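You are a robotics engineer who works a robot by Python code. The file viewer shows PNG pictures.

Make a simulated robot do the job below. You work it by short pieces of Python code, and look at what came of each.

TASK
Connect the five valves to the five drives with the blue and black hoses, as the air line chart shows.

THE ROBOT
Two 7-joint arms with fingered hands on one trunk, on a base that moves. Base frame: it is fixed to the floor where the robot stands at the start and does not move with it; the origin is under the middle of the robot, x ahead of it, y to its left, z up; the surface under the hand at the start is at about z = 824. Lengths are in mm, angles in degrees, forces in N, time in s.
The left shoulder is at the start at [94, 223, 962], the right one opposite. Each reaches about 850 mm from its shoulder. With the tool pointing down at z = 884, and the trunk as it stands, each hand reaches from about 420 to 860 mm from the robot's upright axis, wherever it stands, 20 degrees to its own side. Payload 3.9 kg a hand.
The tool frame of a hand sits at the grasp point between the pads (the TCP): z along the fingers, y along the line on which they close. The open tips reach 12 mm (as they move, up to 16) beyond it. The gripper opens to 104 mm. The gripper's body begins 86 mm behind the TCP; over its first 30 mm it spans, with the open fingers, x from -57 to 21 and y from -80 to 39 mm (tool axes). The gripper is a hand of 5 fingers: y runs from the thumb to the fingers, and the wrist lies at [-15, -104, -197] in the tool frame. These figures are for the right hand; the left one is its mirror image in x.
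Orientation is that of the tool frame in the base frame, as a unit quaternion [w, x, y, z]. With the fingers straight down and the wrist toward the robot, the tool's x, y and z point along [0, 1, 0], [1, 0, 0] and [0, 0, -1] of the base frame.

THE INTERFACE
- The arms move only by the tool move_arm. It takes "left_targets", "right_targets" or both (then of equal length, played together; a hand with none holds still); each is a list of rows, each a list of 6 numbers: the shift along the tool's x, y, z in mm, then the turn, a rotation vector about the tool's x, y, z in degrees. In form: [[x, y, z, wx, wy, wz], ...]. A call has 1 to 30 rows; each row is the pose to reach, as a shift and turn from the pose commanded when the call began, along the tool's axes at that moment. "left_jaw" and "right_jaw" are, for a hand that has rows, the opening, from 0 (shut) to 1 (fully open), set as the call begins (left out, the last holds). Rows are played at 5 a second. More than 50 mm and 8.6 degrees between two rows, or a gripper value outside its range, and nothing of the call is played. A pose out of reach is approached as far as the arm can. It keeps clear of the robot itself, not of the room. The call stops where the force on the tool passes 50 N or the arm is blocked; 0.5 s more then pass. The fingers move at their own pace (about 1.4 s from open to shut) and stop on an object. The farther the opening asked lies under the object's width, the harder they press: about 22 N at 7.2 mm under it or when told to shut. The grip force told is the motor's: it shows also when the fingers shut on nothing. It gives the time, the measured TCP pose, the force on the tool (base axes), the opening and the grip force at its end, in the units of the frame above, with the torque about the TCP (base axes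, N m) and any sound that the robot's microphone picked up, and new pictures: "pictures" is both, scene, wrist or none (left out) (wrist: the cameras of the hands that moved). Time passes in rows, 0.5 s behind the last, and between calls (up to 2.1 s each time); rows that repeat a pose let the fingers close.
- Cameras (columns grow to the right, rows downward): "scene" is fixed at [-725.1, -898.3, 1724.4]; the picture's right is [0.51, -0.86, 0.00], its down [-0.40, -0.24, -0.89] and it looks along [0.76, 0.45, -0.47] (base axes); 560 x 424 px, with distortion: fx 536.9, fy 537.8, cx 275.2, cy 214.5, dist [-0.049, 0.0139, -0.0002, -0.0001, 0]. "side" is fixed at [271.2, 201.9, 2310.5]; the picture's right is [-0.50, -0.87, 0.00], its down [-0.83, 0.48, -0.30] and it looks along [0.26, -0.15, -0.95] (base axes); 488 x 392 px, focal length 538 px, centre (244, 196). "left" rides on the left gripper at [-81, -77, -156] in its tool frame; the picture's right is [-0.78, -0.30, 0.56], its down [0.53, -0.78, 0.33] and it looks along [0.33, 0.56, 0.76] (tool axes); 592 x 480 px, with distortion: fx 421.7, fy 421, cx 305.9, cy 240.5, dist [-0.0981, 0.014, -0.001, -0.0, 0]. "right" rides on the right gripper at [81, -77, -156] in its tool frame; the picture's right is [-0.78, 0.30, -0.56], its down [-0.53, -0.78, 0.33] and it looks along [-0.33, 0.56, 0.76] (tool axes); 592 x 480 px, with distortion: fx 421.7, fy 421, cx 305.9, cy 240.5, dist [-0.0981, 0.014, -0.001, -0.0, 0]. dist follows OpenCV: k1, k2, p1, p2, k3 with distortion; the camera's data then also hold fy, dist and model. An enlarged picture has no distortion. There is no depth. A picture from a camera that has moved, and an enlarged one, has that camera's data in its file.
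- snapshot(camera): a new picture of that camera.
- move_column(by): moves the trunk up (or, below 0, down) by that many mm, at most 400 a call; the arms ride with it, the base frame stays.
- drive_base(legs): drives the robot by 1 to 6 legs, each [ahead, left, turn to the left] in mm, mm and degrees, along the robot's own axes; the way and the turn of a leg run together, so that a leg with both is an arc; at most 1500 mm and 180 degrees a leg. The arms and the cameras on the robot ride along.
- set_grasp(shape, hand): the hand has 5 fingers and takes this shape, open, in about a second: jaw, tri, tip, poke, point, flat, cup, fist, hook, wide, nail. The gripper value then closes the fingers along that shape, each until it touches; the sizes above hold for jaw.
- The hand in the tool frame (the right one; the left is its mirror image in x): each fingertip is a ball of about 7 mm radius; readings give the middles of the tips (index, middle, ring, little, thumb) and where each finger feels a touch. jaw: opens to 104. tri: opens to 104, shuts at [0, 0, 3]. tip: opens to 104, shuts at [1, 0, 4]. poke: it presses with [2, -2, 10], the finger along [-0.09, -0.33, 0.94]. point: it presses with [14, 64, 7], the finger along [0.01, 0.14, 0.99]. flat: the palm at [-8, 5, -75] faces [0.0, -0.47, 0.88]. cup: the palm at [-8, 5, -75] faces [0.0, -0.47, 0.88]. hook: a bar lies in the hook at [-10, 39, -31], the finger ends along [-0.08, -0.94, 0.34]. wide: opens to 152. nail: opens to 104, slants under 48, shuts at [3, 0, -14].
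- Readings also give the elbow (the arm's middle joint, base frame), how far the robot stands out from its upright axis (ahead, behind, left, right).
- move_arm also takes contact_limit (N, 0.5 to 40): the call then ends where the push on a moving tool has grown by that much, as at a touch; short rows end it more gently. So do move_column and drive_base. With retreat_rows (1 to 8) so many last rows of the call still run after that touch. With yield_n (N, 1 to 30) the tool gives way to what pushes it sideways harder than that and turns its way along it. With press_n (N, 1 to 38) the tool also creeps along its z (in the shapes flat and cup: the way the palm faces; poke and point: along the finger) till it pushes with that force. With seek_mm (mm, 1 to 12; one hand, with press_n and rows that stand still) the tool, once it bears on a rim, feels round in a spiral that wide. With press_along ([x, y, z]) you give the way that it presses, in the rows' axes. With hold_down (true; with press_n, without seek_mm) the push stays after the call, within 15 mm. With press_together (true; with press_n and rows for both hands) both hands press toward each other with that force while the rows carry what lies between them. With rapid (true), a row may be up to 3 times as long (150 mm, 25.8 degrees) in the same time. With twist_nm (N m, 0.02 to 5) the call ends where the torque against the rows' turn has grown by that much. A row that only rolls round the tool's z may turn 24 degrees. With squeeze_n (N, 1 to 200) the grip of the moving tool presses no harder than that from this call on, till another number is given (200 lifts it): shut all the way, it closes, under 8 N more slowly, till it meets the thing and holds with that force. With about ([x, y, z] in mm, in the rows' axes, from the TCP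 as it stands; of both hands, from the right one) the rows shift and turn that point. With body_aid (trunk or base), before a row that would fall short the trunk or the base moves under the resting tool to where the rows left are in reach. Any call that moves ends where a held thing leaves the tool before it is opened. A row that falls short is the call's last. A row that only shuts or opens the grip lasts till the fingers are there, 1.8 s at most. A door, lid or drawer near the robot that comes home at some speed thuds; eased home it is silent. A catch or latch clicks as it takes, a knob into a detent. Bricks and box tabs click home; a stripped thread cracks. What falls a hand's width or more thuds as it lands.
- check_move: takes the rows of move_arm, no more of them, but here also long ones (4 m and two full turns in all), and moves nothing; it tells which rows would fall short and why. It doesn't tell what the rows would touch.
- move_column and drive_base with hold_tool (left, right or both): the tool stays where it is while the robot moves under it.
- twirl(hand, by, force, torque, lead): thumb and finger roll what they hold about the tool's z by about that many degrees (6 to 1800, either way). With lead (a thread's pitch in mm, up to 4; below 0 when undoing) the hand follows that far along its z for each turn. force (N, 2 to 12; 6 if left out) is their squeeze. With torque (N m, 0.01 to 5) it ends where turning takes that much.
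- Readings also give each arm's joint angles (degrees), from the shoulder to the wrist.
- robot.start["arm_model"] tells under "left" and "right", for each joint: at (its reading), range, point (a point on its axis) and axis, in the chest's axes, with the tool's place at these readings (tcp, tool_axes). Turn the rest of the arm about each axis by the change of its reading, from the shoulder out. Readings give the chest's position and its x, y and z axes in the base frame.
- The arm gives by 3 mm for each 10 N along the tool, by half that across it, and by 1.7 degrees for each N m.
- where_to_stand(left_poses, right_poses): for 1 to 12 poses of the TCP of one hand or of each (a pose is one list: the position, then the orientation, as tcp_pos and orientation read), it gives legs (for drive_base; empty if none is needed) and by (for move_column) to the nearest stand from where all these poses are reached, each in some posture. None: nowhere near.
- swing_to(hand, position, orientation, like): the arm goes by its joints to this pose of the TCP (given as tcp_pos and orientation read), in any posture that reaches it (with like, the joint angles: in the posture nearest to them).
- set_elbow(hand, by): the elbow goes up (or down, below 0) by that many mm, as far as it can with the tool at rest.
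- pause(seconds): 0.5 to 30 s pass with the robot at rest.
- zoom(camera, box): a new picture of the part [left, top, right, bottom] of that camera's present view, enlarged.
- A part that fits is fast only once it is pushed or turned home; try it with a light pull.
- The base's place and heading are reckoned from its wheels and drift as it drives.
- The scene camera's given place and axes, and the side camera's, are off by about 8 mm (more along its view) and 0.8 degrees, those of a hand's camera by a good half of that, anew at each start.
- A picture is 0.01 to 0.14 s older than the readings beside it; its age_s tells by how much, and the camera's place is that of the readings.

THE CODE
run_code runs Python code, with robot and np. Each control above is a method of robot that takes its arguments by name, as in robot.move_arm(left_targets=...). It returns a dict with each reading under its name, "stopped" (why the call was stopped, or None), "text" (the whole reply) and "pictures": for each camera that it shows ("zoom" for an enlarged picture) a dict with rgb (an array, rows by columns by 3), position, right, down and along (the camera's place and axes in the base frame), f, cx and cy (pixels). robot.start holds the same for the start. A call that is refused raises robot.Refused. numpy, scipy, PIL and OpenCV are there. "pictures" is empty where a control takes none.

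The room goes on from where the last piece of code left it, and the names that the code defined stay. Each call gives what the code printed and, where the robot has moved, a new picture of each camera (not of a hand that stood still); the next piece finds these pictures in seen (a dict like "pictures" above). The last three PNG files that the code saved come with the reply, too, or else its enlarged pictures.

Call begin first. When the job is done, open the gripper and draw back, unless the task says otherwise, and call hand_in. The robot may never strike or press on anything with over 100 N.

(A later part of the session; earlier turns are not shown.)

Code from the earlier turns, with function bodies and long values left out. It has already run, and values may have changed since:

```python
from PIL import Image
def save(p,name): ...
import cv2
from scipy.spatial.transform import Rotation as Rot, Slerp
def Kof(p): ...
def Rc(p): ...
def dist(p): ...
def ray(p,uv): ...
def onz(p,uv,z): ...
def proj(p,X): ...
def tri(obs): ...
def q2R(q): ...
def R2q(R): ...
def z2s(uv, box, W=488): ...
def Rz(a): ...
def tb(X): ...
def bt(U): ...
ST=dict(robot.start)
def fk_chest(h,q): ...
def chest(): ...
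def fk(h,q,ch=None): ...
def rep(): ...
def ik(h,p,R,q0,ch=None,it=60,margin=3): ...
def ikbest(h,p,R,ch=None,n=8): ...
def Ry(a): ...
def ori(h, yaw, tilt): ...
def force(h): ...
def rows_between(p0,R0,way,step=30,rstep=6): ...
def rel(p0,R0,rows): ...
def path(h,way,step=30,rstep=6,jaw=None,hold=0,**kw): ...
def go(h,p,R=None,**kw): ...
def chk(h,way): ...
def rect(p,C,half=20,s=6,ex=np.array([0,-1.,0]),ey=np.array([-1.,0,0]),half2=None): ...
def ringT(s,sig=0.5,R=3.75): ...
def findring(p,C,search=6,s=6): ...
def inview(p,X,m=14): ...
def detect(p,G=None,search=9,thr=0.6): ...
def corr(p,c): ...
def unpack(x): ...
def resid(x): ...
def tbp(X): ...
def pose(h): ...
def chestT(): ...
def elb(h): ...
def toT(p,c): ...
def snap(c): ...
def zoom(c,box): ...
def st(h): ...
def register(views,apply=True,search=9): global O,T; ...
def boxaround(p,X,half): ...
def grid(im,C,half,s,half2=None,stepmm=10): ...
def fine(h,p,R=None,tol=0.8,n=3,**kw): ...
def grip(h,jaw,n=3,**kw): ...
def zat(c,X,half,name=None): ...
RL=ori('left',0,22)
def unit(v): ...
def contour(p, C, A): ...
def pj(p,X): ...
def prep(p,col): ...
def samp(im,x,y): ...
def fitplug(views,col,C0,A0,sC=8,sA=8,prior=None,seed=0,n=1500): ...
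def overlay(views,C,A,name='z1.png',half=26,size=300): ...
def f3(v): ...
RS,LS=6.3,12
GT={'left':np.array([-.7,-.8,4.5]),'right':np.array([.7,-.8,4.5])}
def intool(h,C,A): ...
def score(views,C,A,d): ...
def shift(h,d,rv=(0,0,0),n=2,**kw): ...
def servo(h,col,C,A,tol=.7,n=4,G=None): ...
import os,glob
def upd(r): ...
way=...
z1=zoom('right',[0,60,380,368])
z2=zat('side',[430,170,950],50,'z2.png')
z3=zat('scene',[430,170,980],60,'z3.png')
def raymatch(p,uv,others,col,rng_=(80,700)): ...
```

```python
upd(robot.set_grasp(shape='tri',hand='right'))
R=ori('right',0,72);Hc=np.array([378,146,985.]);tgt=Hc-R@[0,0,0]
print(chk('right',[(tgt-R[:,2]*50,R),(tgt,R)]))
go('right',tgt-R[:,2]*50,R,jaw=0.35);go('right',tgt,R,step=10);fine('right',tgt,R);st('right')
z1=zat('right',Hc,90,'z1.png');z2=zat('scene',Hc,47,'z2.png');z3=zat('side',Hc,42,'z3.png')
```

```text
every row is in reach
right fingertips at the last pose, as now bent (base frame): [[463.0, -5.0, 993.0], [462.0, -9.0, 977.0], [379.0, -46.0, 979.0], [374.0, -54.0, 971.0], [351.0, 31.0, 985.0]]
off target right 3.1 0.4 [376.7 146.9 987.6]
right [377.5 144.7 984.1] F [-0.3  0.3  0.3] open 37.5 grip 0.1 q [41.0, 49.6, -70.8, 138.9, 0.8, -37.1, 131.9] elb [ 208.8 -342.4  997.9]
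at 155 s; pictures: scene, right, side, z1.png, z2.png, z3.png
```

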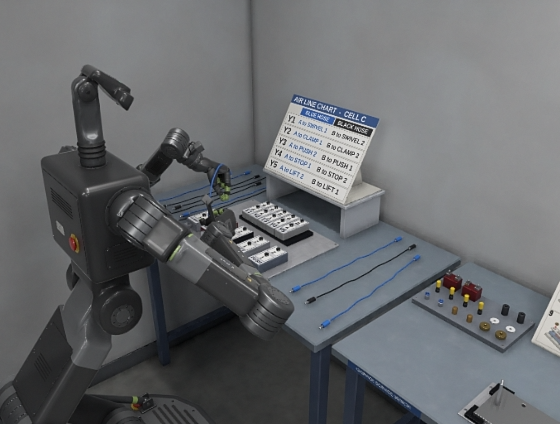

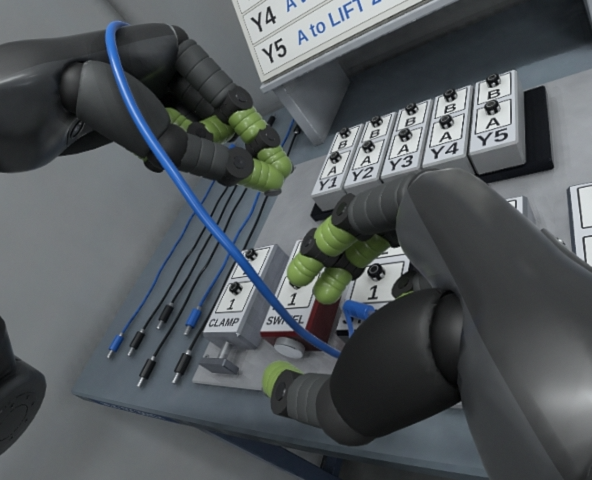

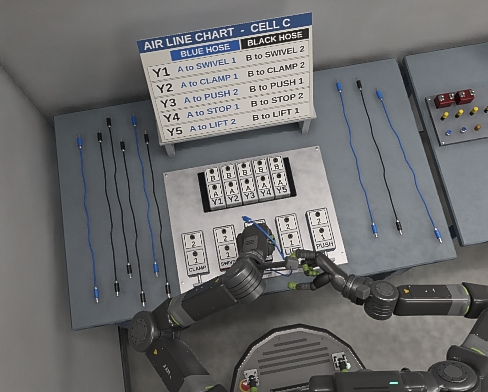

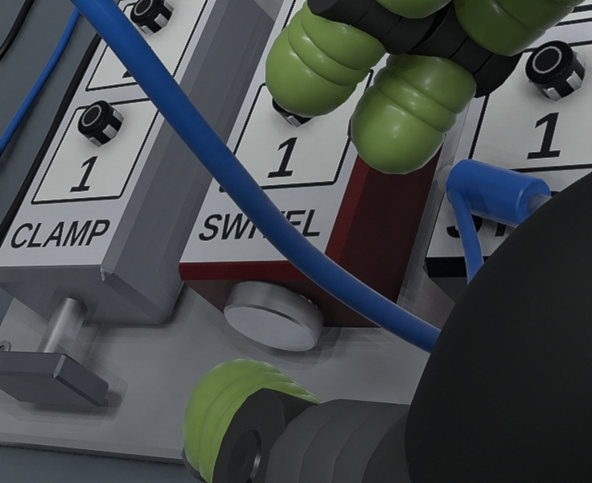

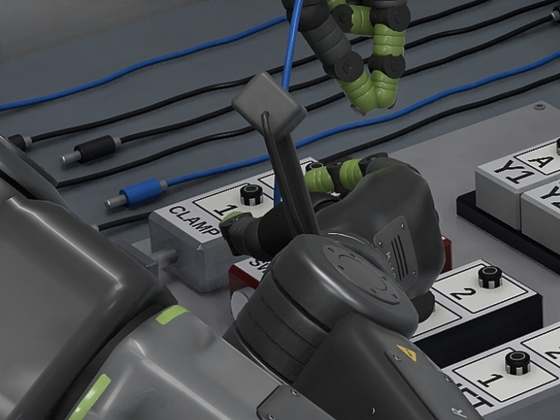

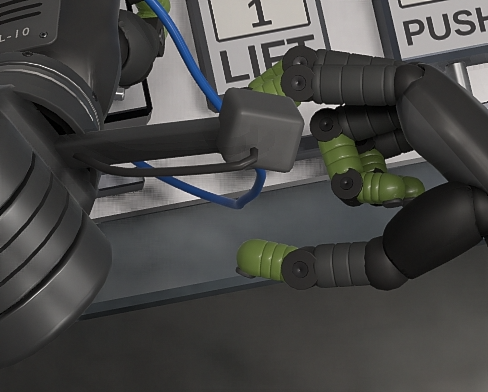

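```python
def tips(h): print(h,'open',ST[h+'_opening'],'grip',ST[h+'_grip_force'],[ST[h+'_fingertips'][i] for i in(0,1,4)],ST.get(h+'_touch'))
r=grip('right',0,n=8,squeeze_n=5);tips('right');st('right')
z1=zat('right',Hc,70,'z1.png');z3=zat('side',Hc,42,'z3.png')
```

```text
right open 0.0 grip 5.2 [[8.7, 2.1, 4.0], [-8.6, 2.3, 4.5], [-0.5, -10.4, 3.9]] None
right [377.3 144.9 984.3] F [0.2 0.4 1.2] open 0.0 grip 5.2 q [40.9, 49.5, -70.8, 139.0, 0.8, -37.1, 131.9] elb [ 208.8 -342.4  997.9]
at 158 s; pictures: scene, right, side, z1.png, z3.png
```

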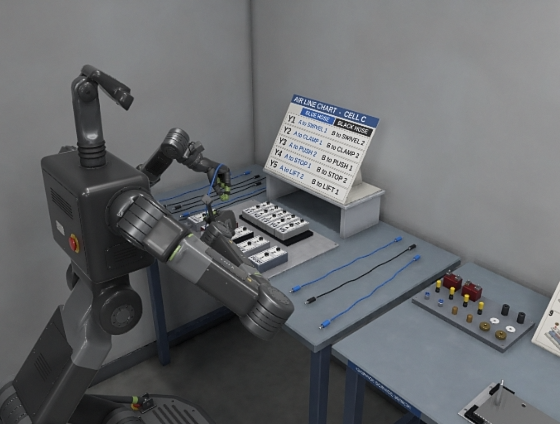

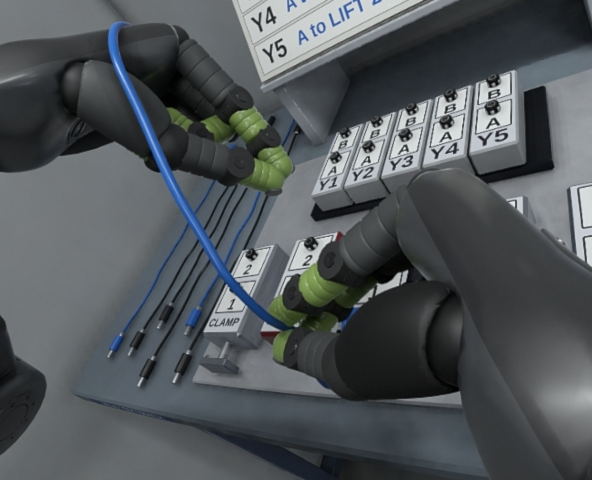

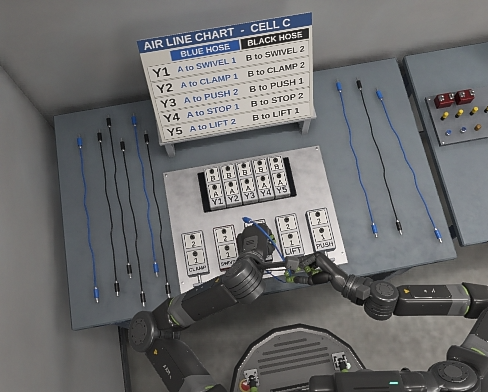

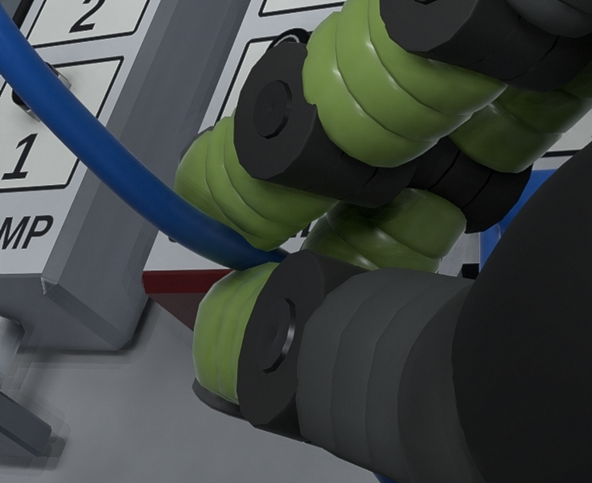

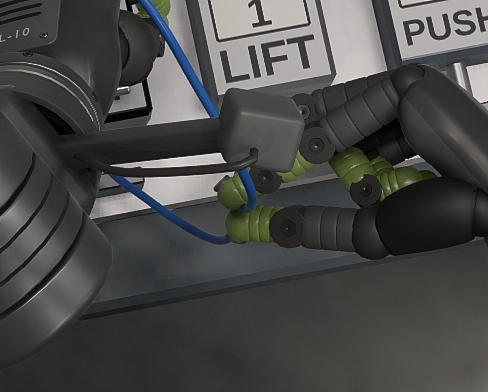

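```python
def path2(wl,wr,step=30,rstep=6,jl=None,jr=None,**kw):
    pl,Rl=pose('left');pr,Rr=pose('right');L=[];Rr_=[];a=(pl,Rl);b=(pr,Rr)
    for x,y in zip(wl,wr):
        n=max(len(rows_between(*a,[x],step,rstep)),len(rows_between(*b,[y],step,rstep)))
        for (s,e,out) in((a,x,L),(b,y,Rr_)):
            rv=Rot.from_matrix(s[1].T@e[1]).as_rotvec()
            for i in range(1,n+1): out.append((s[0]+(np.array(e[0],float)-s[0])*i/n,s[1]@Rot.from_rotvec(rv*i/n).as_matrix()))
        a=(np.array(x[0],float),x[1]);b=(np.array(y[0],float),y[1])
    while L:
        l,L=L[:30],L[30:];r_,Rr_=Rr_[:30],Rr_[30:];k=dict(kw)
        if jl is not None:k['left_jaw']=jl;jl=None
        if jr is not None:k['right_jaw']=jr;jr=None
        r=upd(robot.move_arm(left_targets=rel(pl,Rl,l),right_targets=rel(pr,Rr,r_),**k))
        if r['stopped']:print('STOPPED',r['stopped']);break
        pl,Rl=l[-1];pr,Rr=r_[-1]
    for h,w in(('left',wl),('right',wr)):
        e=np.linalg.norm(pose(h)[0]-w[-1][0])
        if e>5:print('off target',h,round(e,1))
    return r
grip('right',0,n=2,squeeze_n=9);tips('right')
pl,Rl=pose('left')
path2([(pl+[70,20,80],Rl)],[(np.array([480,110,1140.]),ori('right',0,45))],step=15,rstep=4)
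tips('right');zat('scene',[480,150,1100],90,'z1.png');zat('side',[480,150,1100],70,'z2.png');
```

```text
right open 0.0 grip 8.6 [[9.0, 1.5, 4.1], [-8.6, 2.3, 4.5], [0.3, -8.8, 3.1]] None
right open 0.0 grip 8.9 [[9.0, 1.5, 4.1], [-8.6, 2.3, 4.5], [0.3, -8.8, 3.1]] None
at 163 s; pictures: scene, right, left, side, z1.png, z2.png
```

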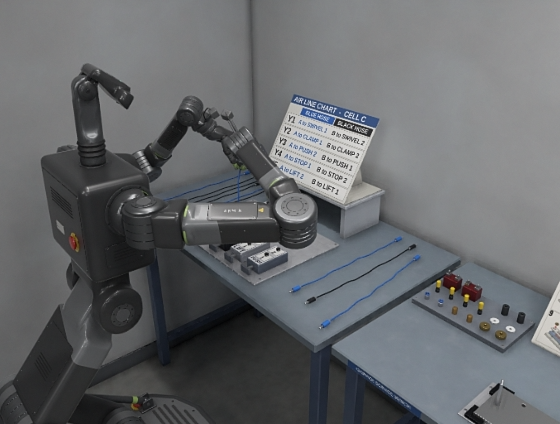

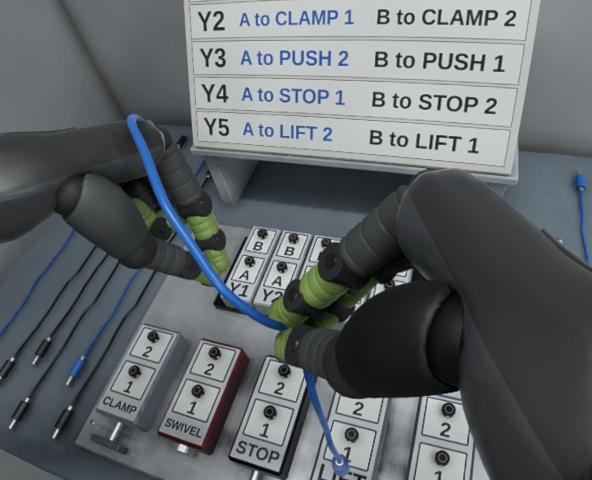

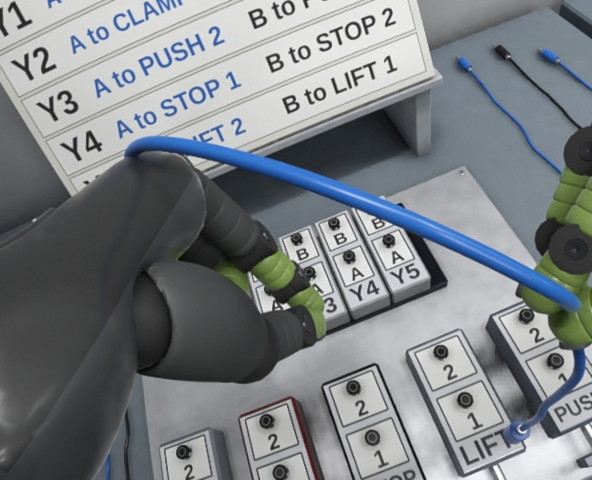

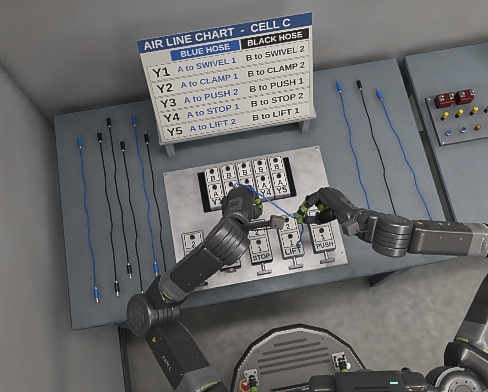

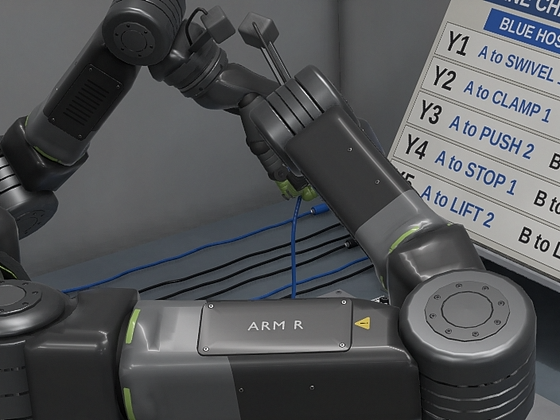

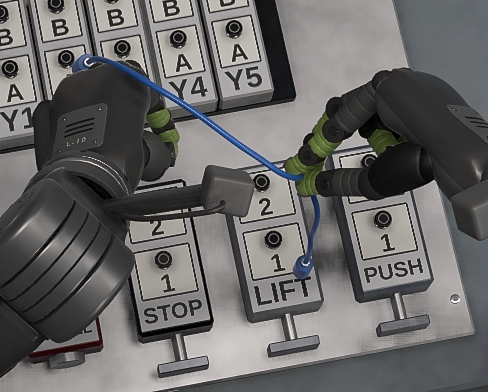

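```python
path2([(np.array([490,240,1040.]),Rl),(np.array([470,290,1000.]),Rl)],[(np.array([490,110,1190.]),ori('right',0,40)),(np.array([490,110,1230.]),ori('right',0,35))],step=10,rstep=4,jl=0.3)
upd(robot.pause(seconds=2));tips('right');zat('scene',[480,150,1080],90,'z1.png');zat('side',[480,150,1050],70,'z2.png');
```

```text
right open 0.0 grip 9.2 [[9.0, 1.5, 4.1], [-8.6, 2.3, 4.5], [0.3, -8.8, 3.1]] None
at 171 s; pictures: scene, right, left, side, z1.png, z2.png
```

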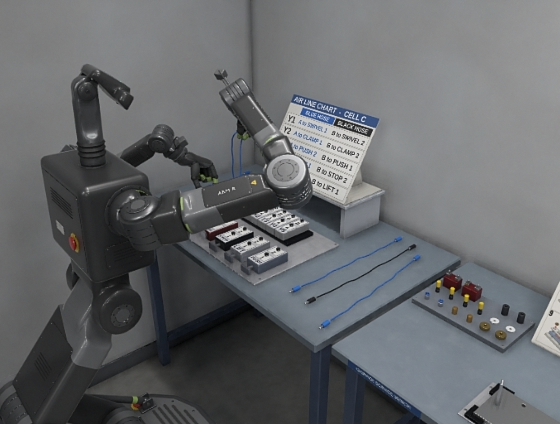

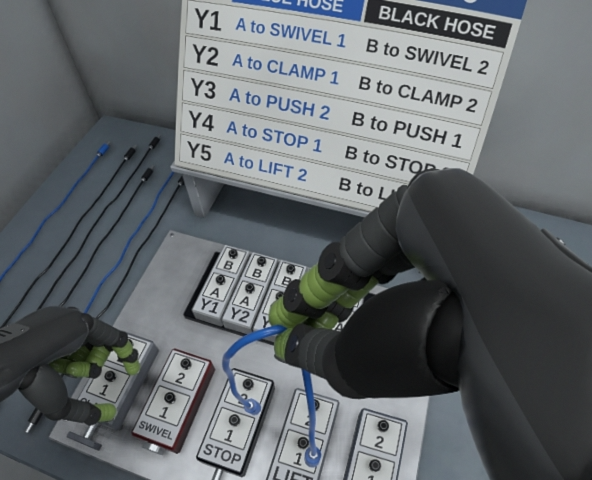

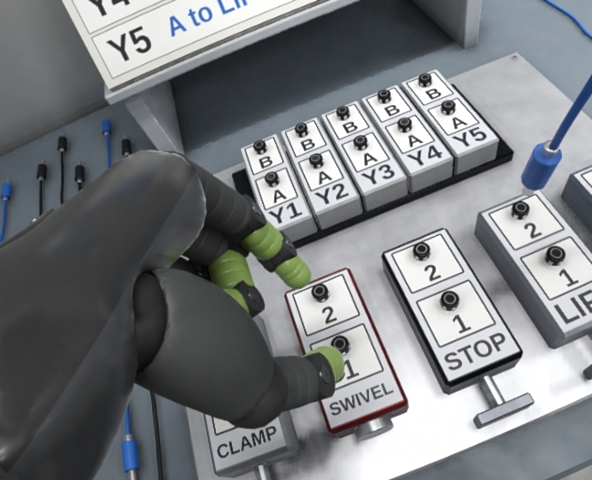

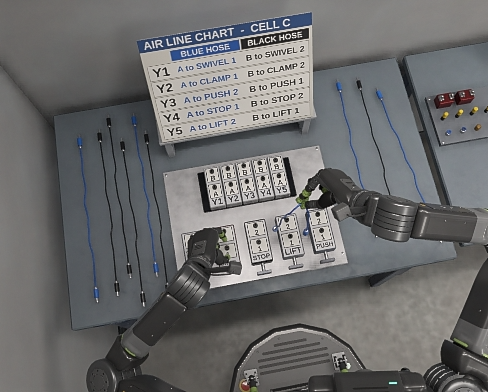

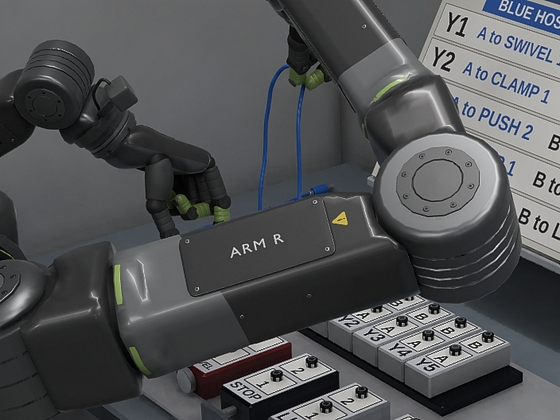

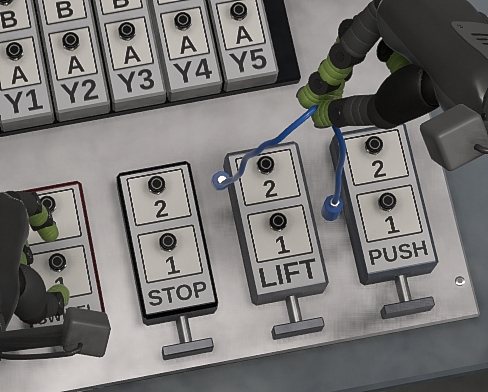

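```python
a=snap('left');sd=snap('side')
zs_=zoom('side',boxaround(sd,[480,150,1050],70))
X0,e=tri([(a,(541,167)),(zs_,(220,180))]);print(X0,e)
z1=zat('left',X0,70);z2=zat('side',X0,42)
C,A,s=fitplug([z1,z2],'blue',X0,[0,0,-1],4,8,n=700);print(C,f3(A),s)
def graspR(h,A,yaw,beta):
    # tool orientation that holds axis A at beta from z, pinch axis as near to heading yaw as possible
    A=unit(A);y=Rz(yaw)[:,0];y=unit(y-(y@A)*A);x=np.cross(y,A)
    return np.stack([x,y,A],1)@Ry((1 if h=='right' else -1)*beta)
def servo(h,col,C,A,tol=.7,n=4,G=None,smin=.15):
    G=GT[h] if G is None else G
    for i in range(n):
        z=zat(h,C,70);C,A,s=fitplug([z],col,C,A,2.5,4,n=500);ct,at=intool(h,C,A)
        e=ct-G; ep=e-(e@at)*at
        print('  servo',ct,f3(at),round(s,2))
        if s<smin: return C,A,z,False
        if abs(ep[0])<tol and abs(e[1])<1.3 and abs(e@at)<2: return C,A,z,True
        shift(h,e);upd(robot.pause(seconds=.5))
    return C,A,z,False
h='left';R=graspR(h,A,0,22);tgt=C-R@GT[h]
go(h,tgt+[0,35,0],R,step=20,jaw=0.3);go(h,tgt,R,step=8)
C,A,z,ok=servo(h,'blue',C,A);print(ok);tips('right')
overlay([z],C,A,'z1.png',size=400,half=35)
```

```text
[502.4 156.  995.1] [5.82, 5.82]
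[500.1 143.4 995. ] [-0.18, 0.048, -0.982] -0.2202440493259169
off target left 3.5 0.3 [503.  177.6 999.7]
  servo [ 1.  -7.2  6.3] [0.382, 0.097, 0.919] -0.21
False
right open 0.0 grip 9.1 [[9.0, 1.5, 4.1], [-8.6, 2.3, 4.5], [0.3, -8.8, 3.1]] None
at 177 s; pictures: scene, left, side, z1.png
```

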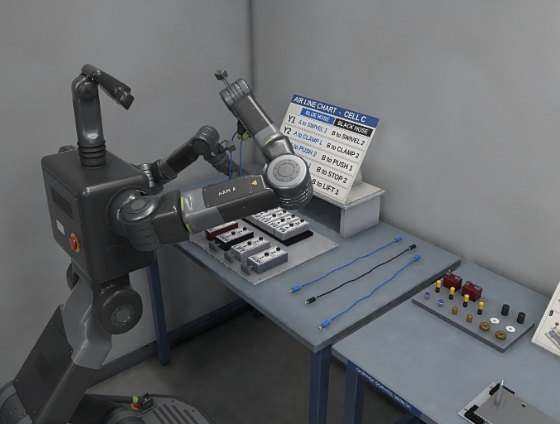

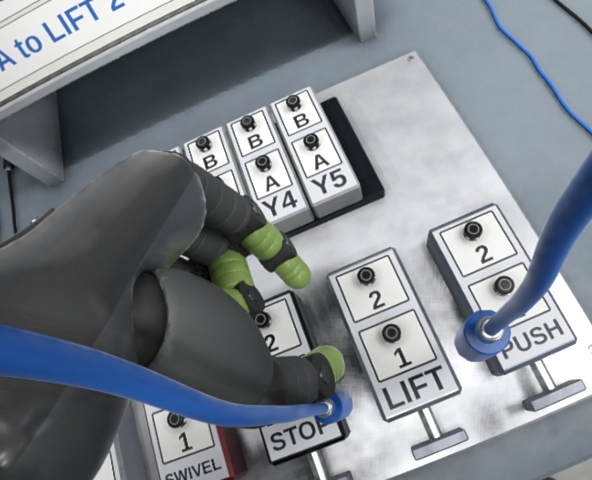

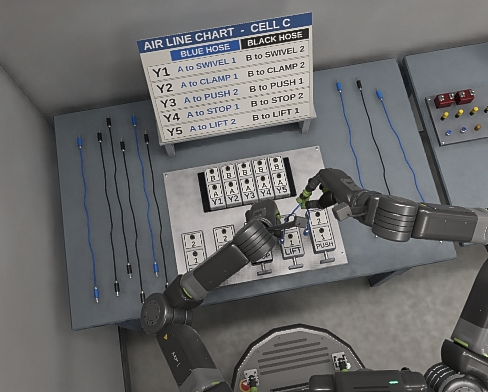

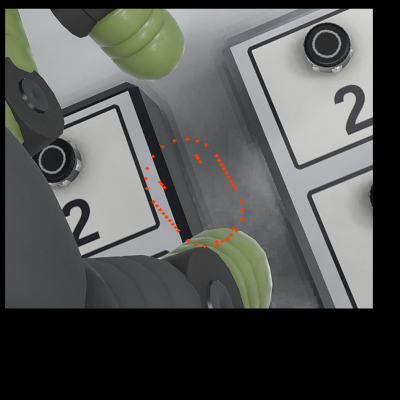

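```python
go('left',[495,250,1000],RL,step=10)
upd(robot.pause(seconds=4))
def blobs(p,col,rmin):
    prep(p,col);dt=cv2.distanceTransform((p['L']>.5).astype(np.uint8),cv2.DIST_L2,5);out=[]
    while dt.max()>rmin and len(out)<6:
        i,j=np.unravel_index(dt.argmax(),dt.shape);r=dt[i,j];out.append((j,i,round(float(r),1)));cv2.circle(dt,(int(j),int(i)),int(3*r),0,-1)
    return out
for i in range(3):
    a=snap('left');print(blobs(a,'blue',8));upd(robot.pause(seconds=.5))
z2=zat('side',[480,130,1020],42,'z2.png');print(blobs(z2,'blue',8))
```

```text
off target left 3.6 0.5 [493.2 252.2 997.7]
[(np.int64(542), np.int64(278), 12.0)]
[(np.int64(542), np.int64(278), 12.0)]
[(np.int64(542), np.int64(279), 12.6)]
[(np.int64(351), np.int64(214), 9.2)]
at 185 s; pictures: scene, left, side, z2.png
```

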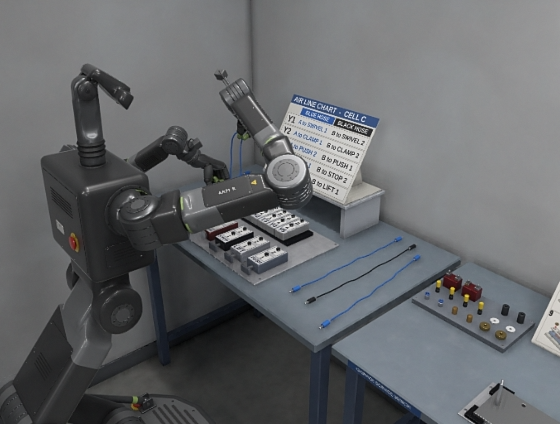

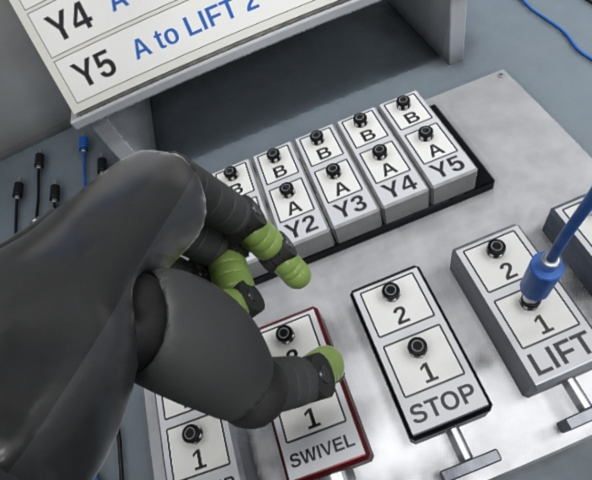

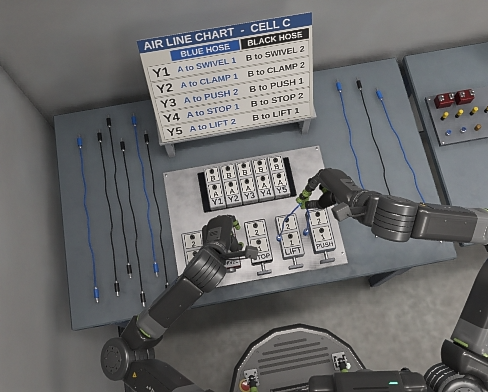

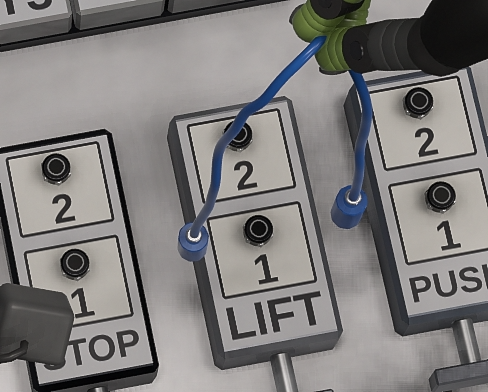

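```python
X0,e=tri([(a,(542,278)),(z2,(193,243))]);print(X0,e)
z1=zat('left',X0,70)
C,A,s=fitplug([z1,z2],'blue',X0,[0,0,-1],3,8,n=700);print(C,f3(A),s)
overlay([z1,z2],C,A,'z2.png',size=300)
assert s>.15
h='left';R=graspR(h,A,0,22);tgt=C-R@GT[h]
go(h,tgt+[0,35,0],R,step=20,jaw=0.3);go(h,tgt,R,step=8)
C,A,z,ok=servo(h,'blue',C,A);print(ok);tips('right')
overlay([z],C,A,'z1.png',size=400,half=35)
```

```text
[468.5 153.3 999.3] [0.09, 0.09]
[469.4 153.3 998.6] [0.044, -0.042, -0.998] 0.13620634741092225
Traceback (most recent call last):
  File "code35", line 6, in <module>
    assert s>.15
           ^^^^^
AssertionError
at 185 s; pictures: z2.png
```

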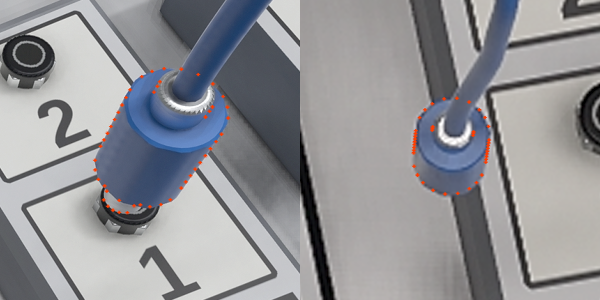

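```python
h='left';R=graspR(h,A,0,22);tgt=C-R@GT[h]
go(h,tgt+[0,35,0],R,step=20,jaw=0.3);go(h,tgt,R,step=8)
C,A,z,ok=servo(h,'blue',C,A);print(ok);tips('right')
overlay([z],C,A,'z1.png',size=400,half=35)
```

```text
servo [1.7 1.2 8.2] [0.382, -0.02, 0.924] 0.24
  servo [-0.7 -0.9  3.3] [0.379, -0.024, 0.925] 0.25
True
right open 0.0 grip 9.5 [[9.0, 1.5, 4.1], [-8.6, 2.3, 4.5], [0.3, -8.8, 3.1]] None
at 189 s; pictures: scene, left, side, z1.png
```

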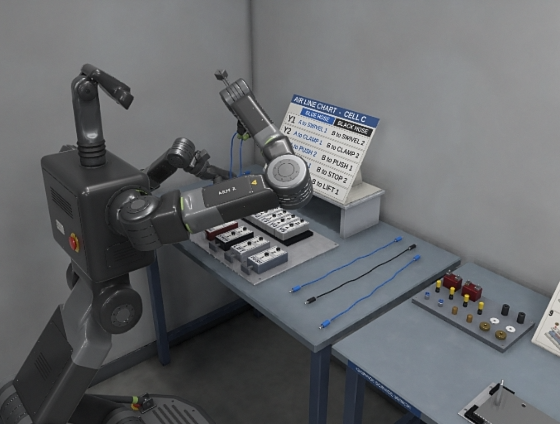

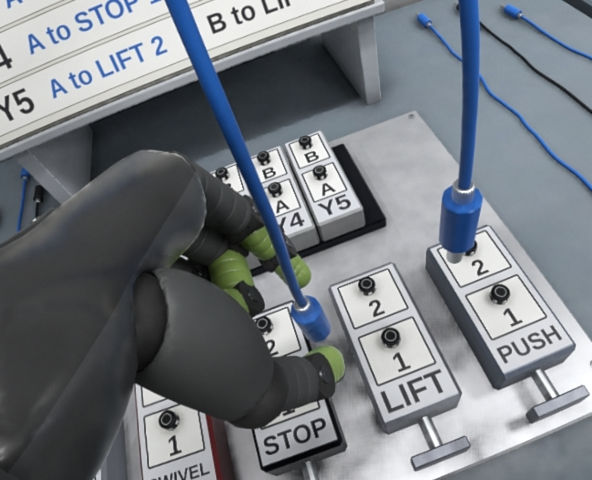

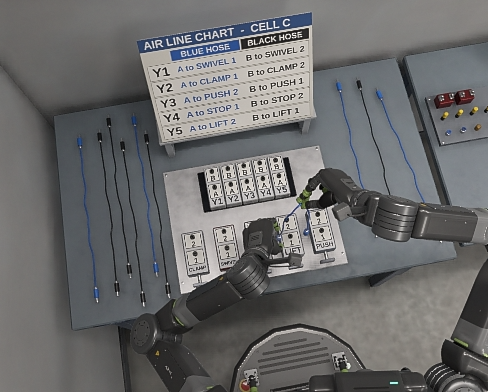

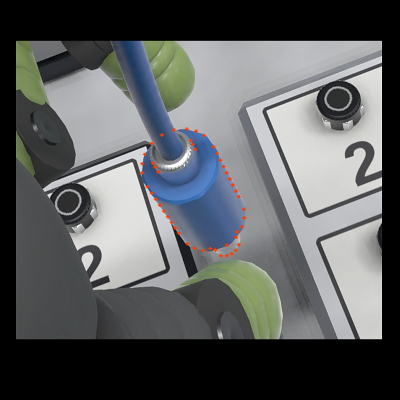

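```python
r=grip(h,0,n=7,squeeze_n=6);tips(h);st(h)
za=zat(h,C,50,'z2.png');c,a,s=fitplug([za],'blue',C,A,2,4,n=500);print(c,f3(a),s,intool(h,c,a)[0],f3(intool(h,c,a)[1]))
zb=zat('scene',C,47);zc=zat('right',C,50)
overlay([za,zb,zc],c,a,'z1.png',size=330,half=35)
```

```text
left open 7.8 grip 6.3 [[-1.0, 8.6, 4.2], [8.1, -1.6, -58.1], [-0.1, -14.3, 2.6]] [[-0.4, 4.1, 3.4], None, None, None, [-0.9, -8.4, 3.0]]
left [472.3 155.5 997.3] F [0.  0.2 0.6] open 7.8 grip 6.3 q [50.5, 28.6, -44.6, 128.4, 36.6, -93.6, 73.3] elb [290.7 488.7 988.5]
[473.4 154.1 993.7] [0.049, 0.013, -0.999] 0.05862203183614069 [0.2 0.9 3.9] [0.424, 0.003, 0.906]
at 192 s; pictures: scene, left, side, z2.png, z1.png
```

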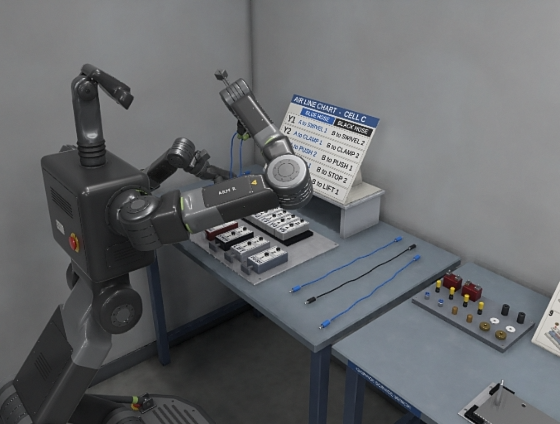

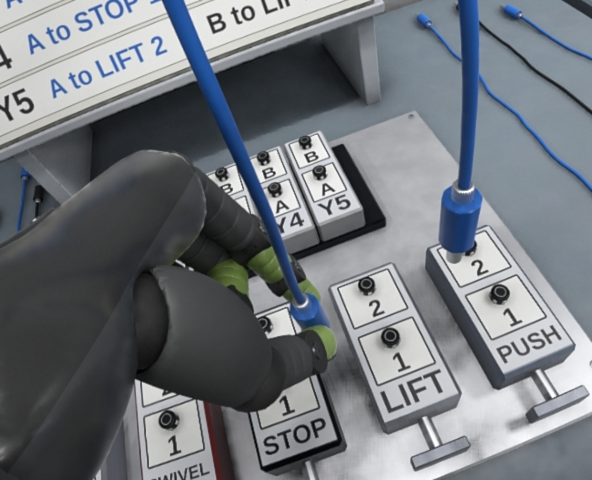

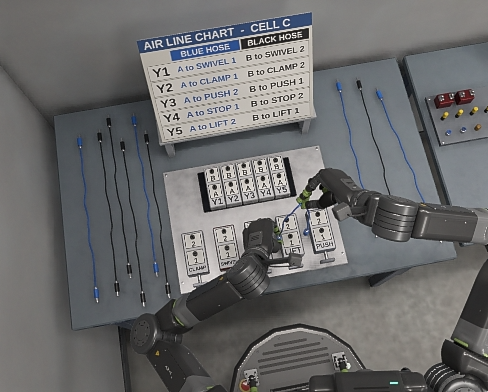

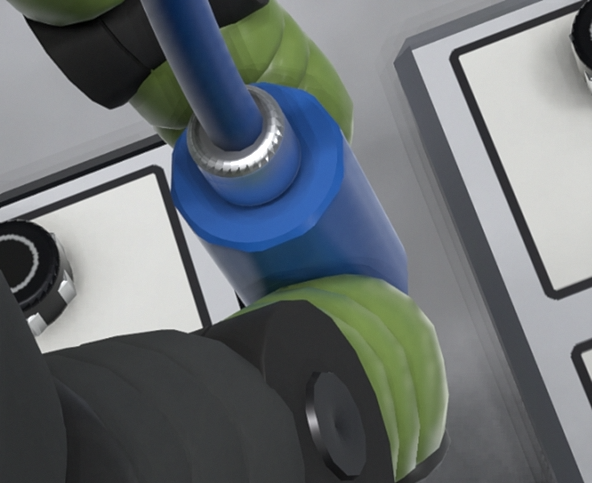

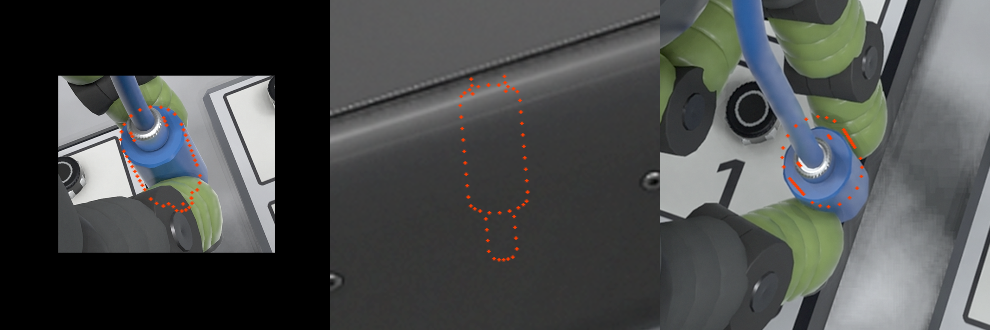

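```python
Rl=pose('left')[1]
path2([(np.array([500,190,1100.]),Rl)],[(np.array([500,70,1150.]),ori('right',0,62))],step=12,rstep=4)
upd(robot.pause(seconds=1));tips('left');tips('right')
p,R=pose('left');C=p+R@[-.5,-2,3.5];A=R@[.38,0,.92]
za=zat('left',C+4*A,55,'z2.png');zc=zat('right',C+4*A,55,'z3.png')
c,a,s=fitplug([zc],'blue',C,A,2,6,n=500);print(c,f3(a),s,intool(h,c,a)[0],f3(intool(h,c,a)[1]))
c,a,s=fitplug([za,zc],'blue',C,A,2,6,n=500);print(c,f3(a),s,intool(h,c,a)[0],f3(intool(h,c,a)[1]))
overlay([za,zc],c,a,'z1.png',size=400,half=28)
```

```text
left open 7.8 grip 5.5 [[-1.0, 8.6, 4.2], [7.9, -1.6, -59.3], [-0.1, -14.3, 2.6]] [[-0.6, 3.2, 4.4], None, None, None, [-0.9, -8.8, 2.9]]
right open 0.0 grip 8.3 [[9.0, 1.5, 4.1], [-8.6, 2.3, 4.5], [0.3, -8.8, 3.1]] None
[ 497.7  189.9 1100. ] [0.029, -0.035, -0.999] 0.4103719309730891 [-0.  -2.3  1.6] [0.38, -0.017, 0.925]
[ 497.2  188.3 1101.6] [0.031, -0.02, -0.999] 0.22057885886230352 [-2.2 -2.8  0.8] [0.393, -0.015, 0.919]
at 198 s; pictures: scene, right, left, side, z2.png, z3.png, z1.png
```

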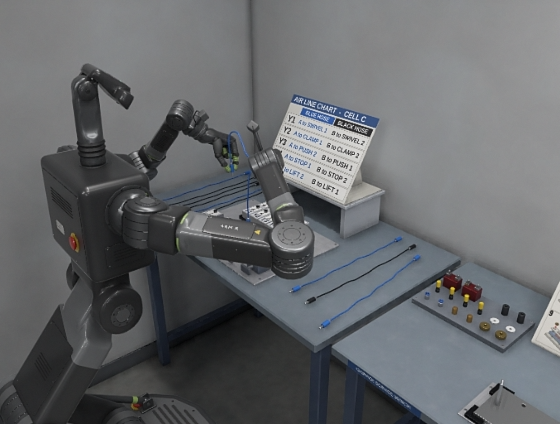

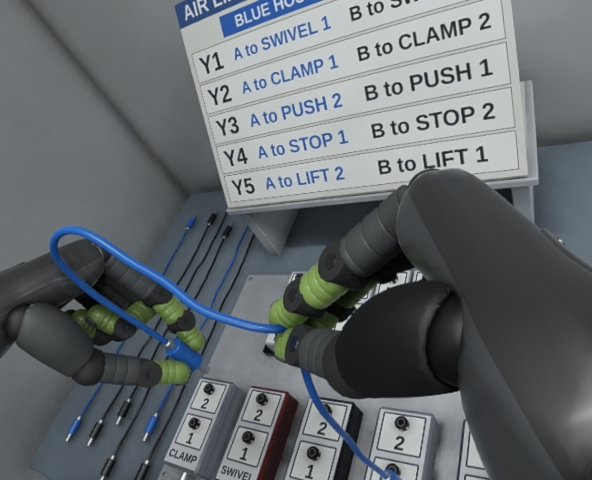

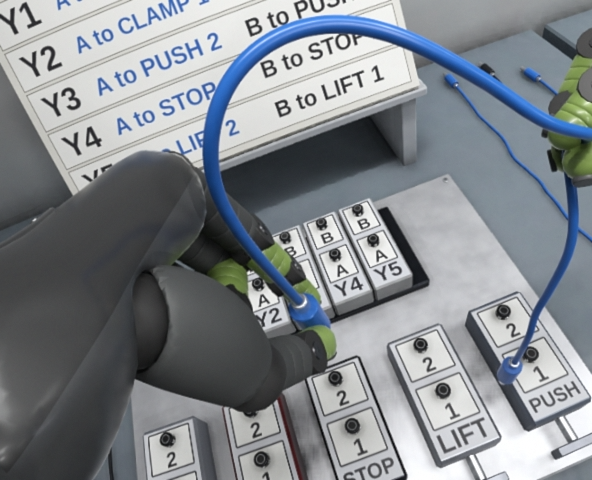

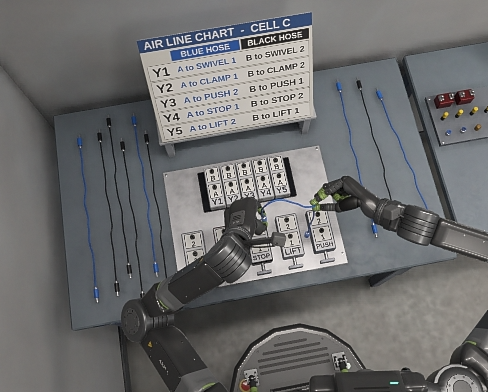

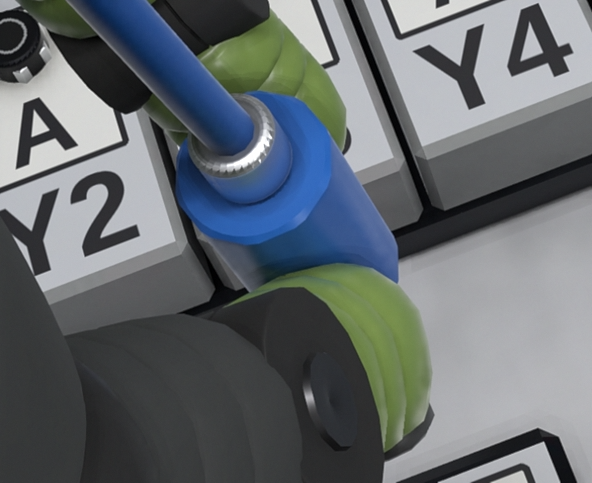

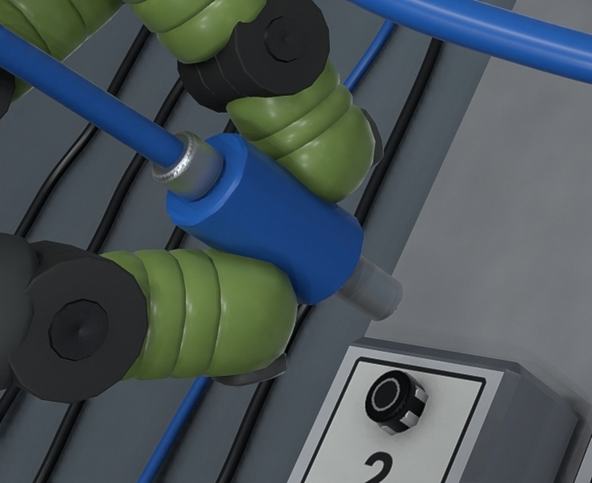

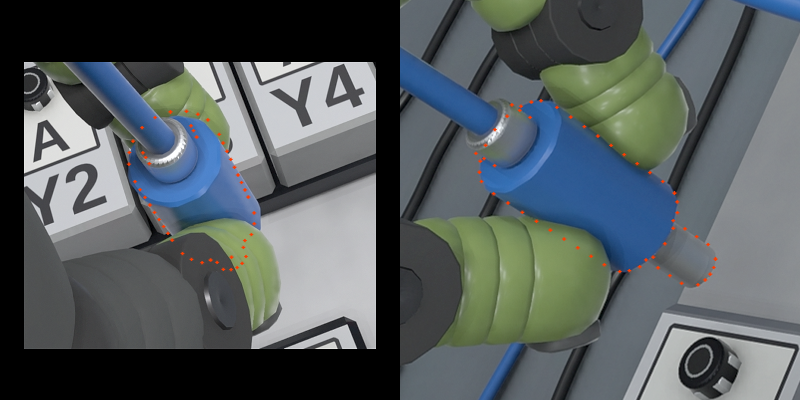

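```python
INH={'left':(np.array([-1.5,-2.5,1.2]),unit([.385,-.016,.923]))}
path2([(np.array([490,220,1240.]),ori('left',0,5))],[(np.array([490,80,1200.]),ori('right',0,75))],step=12,rstep=4)
grip('right',0.6,n=4,squeeze_n=6)
p,R=pose('right');go('right',p-R[:,2]*70+[0,0,-20],R,step=10)
upd(robot.set_grasp(shape='tip',hand='right'))
go('right',[490,-10,1010],ori('right',0,22),jaw=.3)
upd(robot.pause(seconds=4));tips('left')
a=snap('right');print(blobs(a,'blue',7))
z2=zat('side',[490,120,1030],55,'z2.png');print(blobs(z2,'blue',5))
```

```text
left open 7.6 grip 6.0 [[-1.0, 8.6, 4.2], [7.9, -1.6, -59.3], [0.1, -13.4, 3.2]] [[-1.3, 3.5, 4.3], None, None, None, [-0.9, -7.1, 3.0]]
[(np.int64(54), np.int64(295), 9.8), (np.int64(387), np.int64(456), 8.8)]
[(np.int64(158), np.int64(266), 6.2), (np.int64(190), np.int64(149), 5.2)]
at 218 s; pictures: scene, right, left, side, z2.png
```

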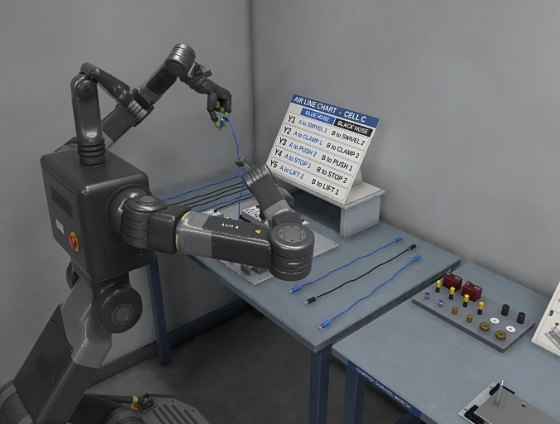

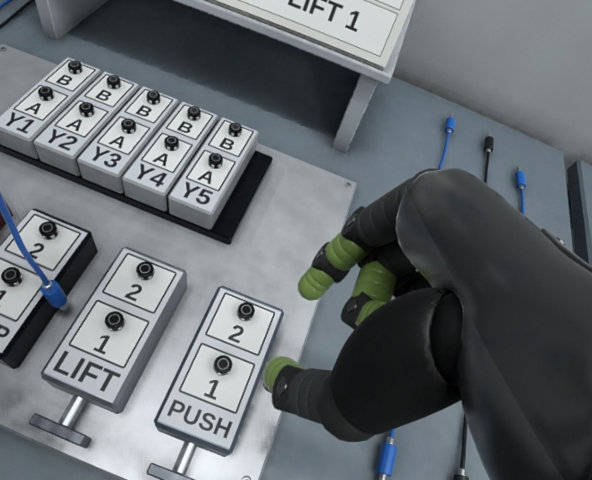

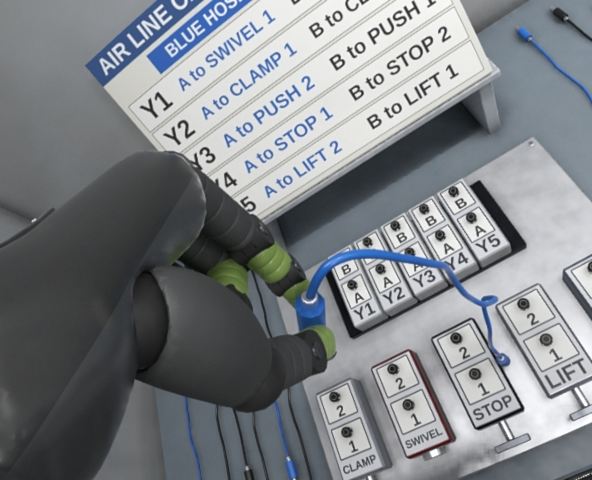

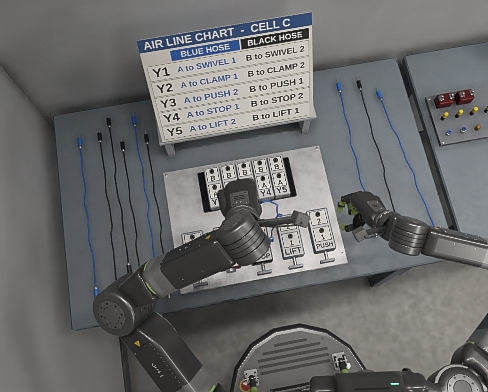

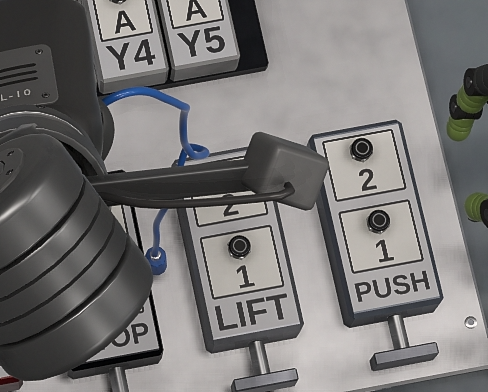

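```python
upd(robot.set_grasp(shape='tri',hand='right'))
path2([(np.array([490,200,1330.]),ori('left',0,30))],[(np.array([480,60,1000.]),ori('right',0,20))],step=10,rstep=4,jr=.3)
upd(robot.pause(seconds=5));tips('left')
a=snap('right');b=blobs(a,'blue',8);print(b)
def fromblob(p,b): 
    o,d=ray(p,b[:2]);return o+d*(RS*p['f']/(b[2]*(d@p['along']))/max(d@p['along'],.5)**.5)
X0=fromblob(a,b[0]);print(X0)
z1=zat('right',X0,70);C,A,s=fitplug([z1],'blue',X0,[0,0,-1],8,8);print(C,f3(A),s)
overlay([z1],C,A,'z1.png',size=300)
```

```text
left open 7.8 grip 5.9 [[-1.0, 8.6, 4.2], [7.9, -1.6, -59.3], [-0.5, -13.8, 2.5]] [[-1.6, 4.3, 3.0], None, None, None, [-0.6, -8.7, 2.9]]
[(np.int64(133), np.int64(250), 11.0), (np.int64(458), np.int64(479), 9.0), (np.int64(132), np.int64(0), 8.8), (np.int64(127), np.int64(26), 8.6)]
[509.3 163.4 937.3]
[503.3 158.5 951.4] [-0.073, -0.045, -0.996] 0.42346442298921555
at 232 s; pictures: scene, right, left, side, z1.png
```

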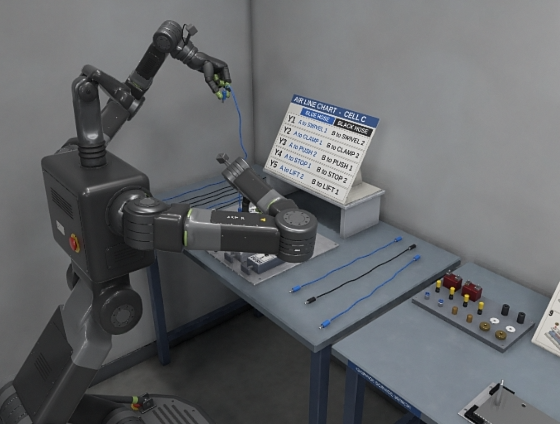

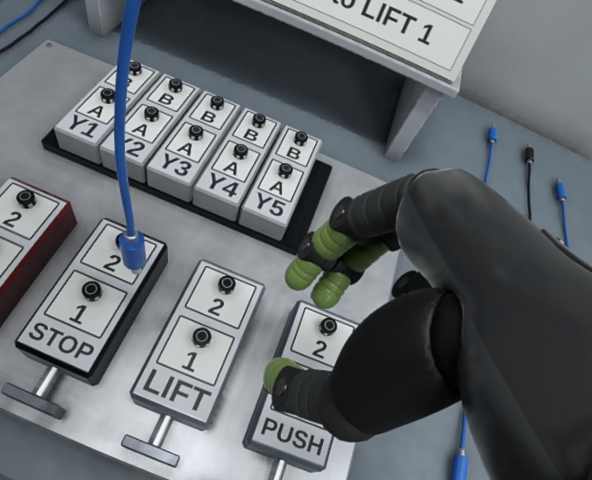

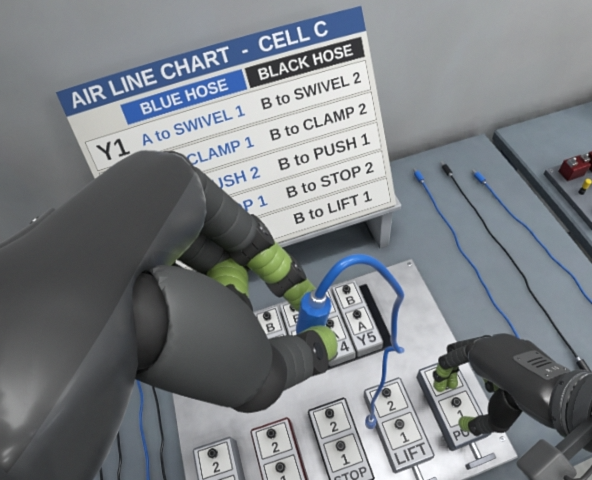

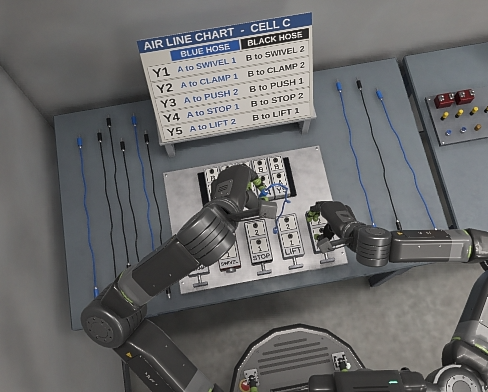

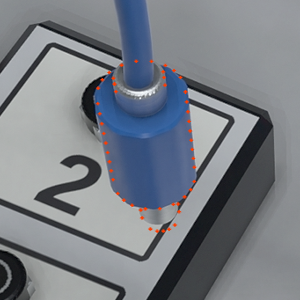

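```python
GT3={'left':np.array([0,1.5,4.]),'right':np.array([0,1.5,4.])}
h='right';R=graspR(h,A,0,18);tgt=C-R@GT3[h]
go(h,tgt+[0,-35,0],R,step=20,jaw=0.3);go(h,tgt,R,step=8)
C,A,z,ok=servo(h,'blue',C,A,G=GT3[h],tol=1);print(ok);tips('left')
overlay([z],C,A,'z1.png',size=400,half=35)
if ok:
    r=grip(h,0,n=7,squeeze_n=7);tips(h);za=zat(h,C,55,'z2.png');zb=zat('left',C,50,'z3.png')
```

```text
servo [-1.2 -0.8 -1. ] [-0.244, 0.043, 0.969] 0.15
  servo [1.  0.1 3.9] [-0.214, 0.111, 0.97] 0.15
False
left open 7.4 grip 5.9 [[-1.0, 8.6, 4.2], [7.9, -1.6, -59.3], [-1.4, -15.1, 2.5]] [[-1.0, 4.4, 3.6], None, None, None, [-0.8, -8.1, 2.9]]
at 238 s; pictures: scene, right, side, z1.png
```

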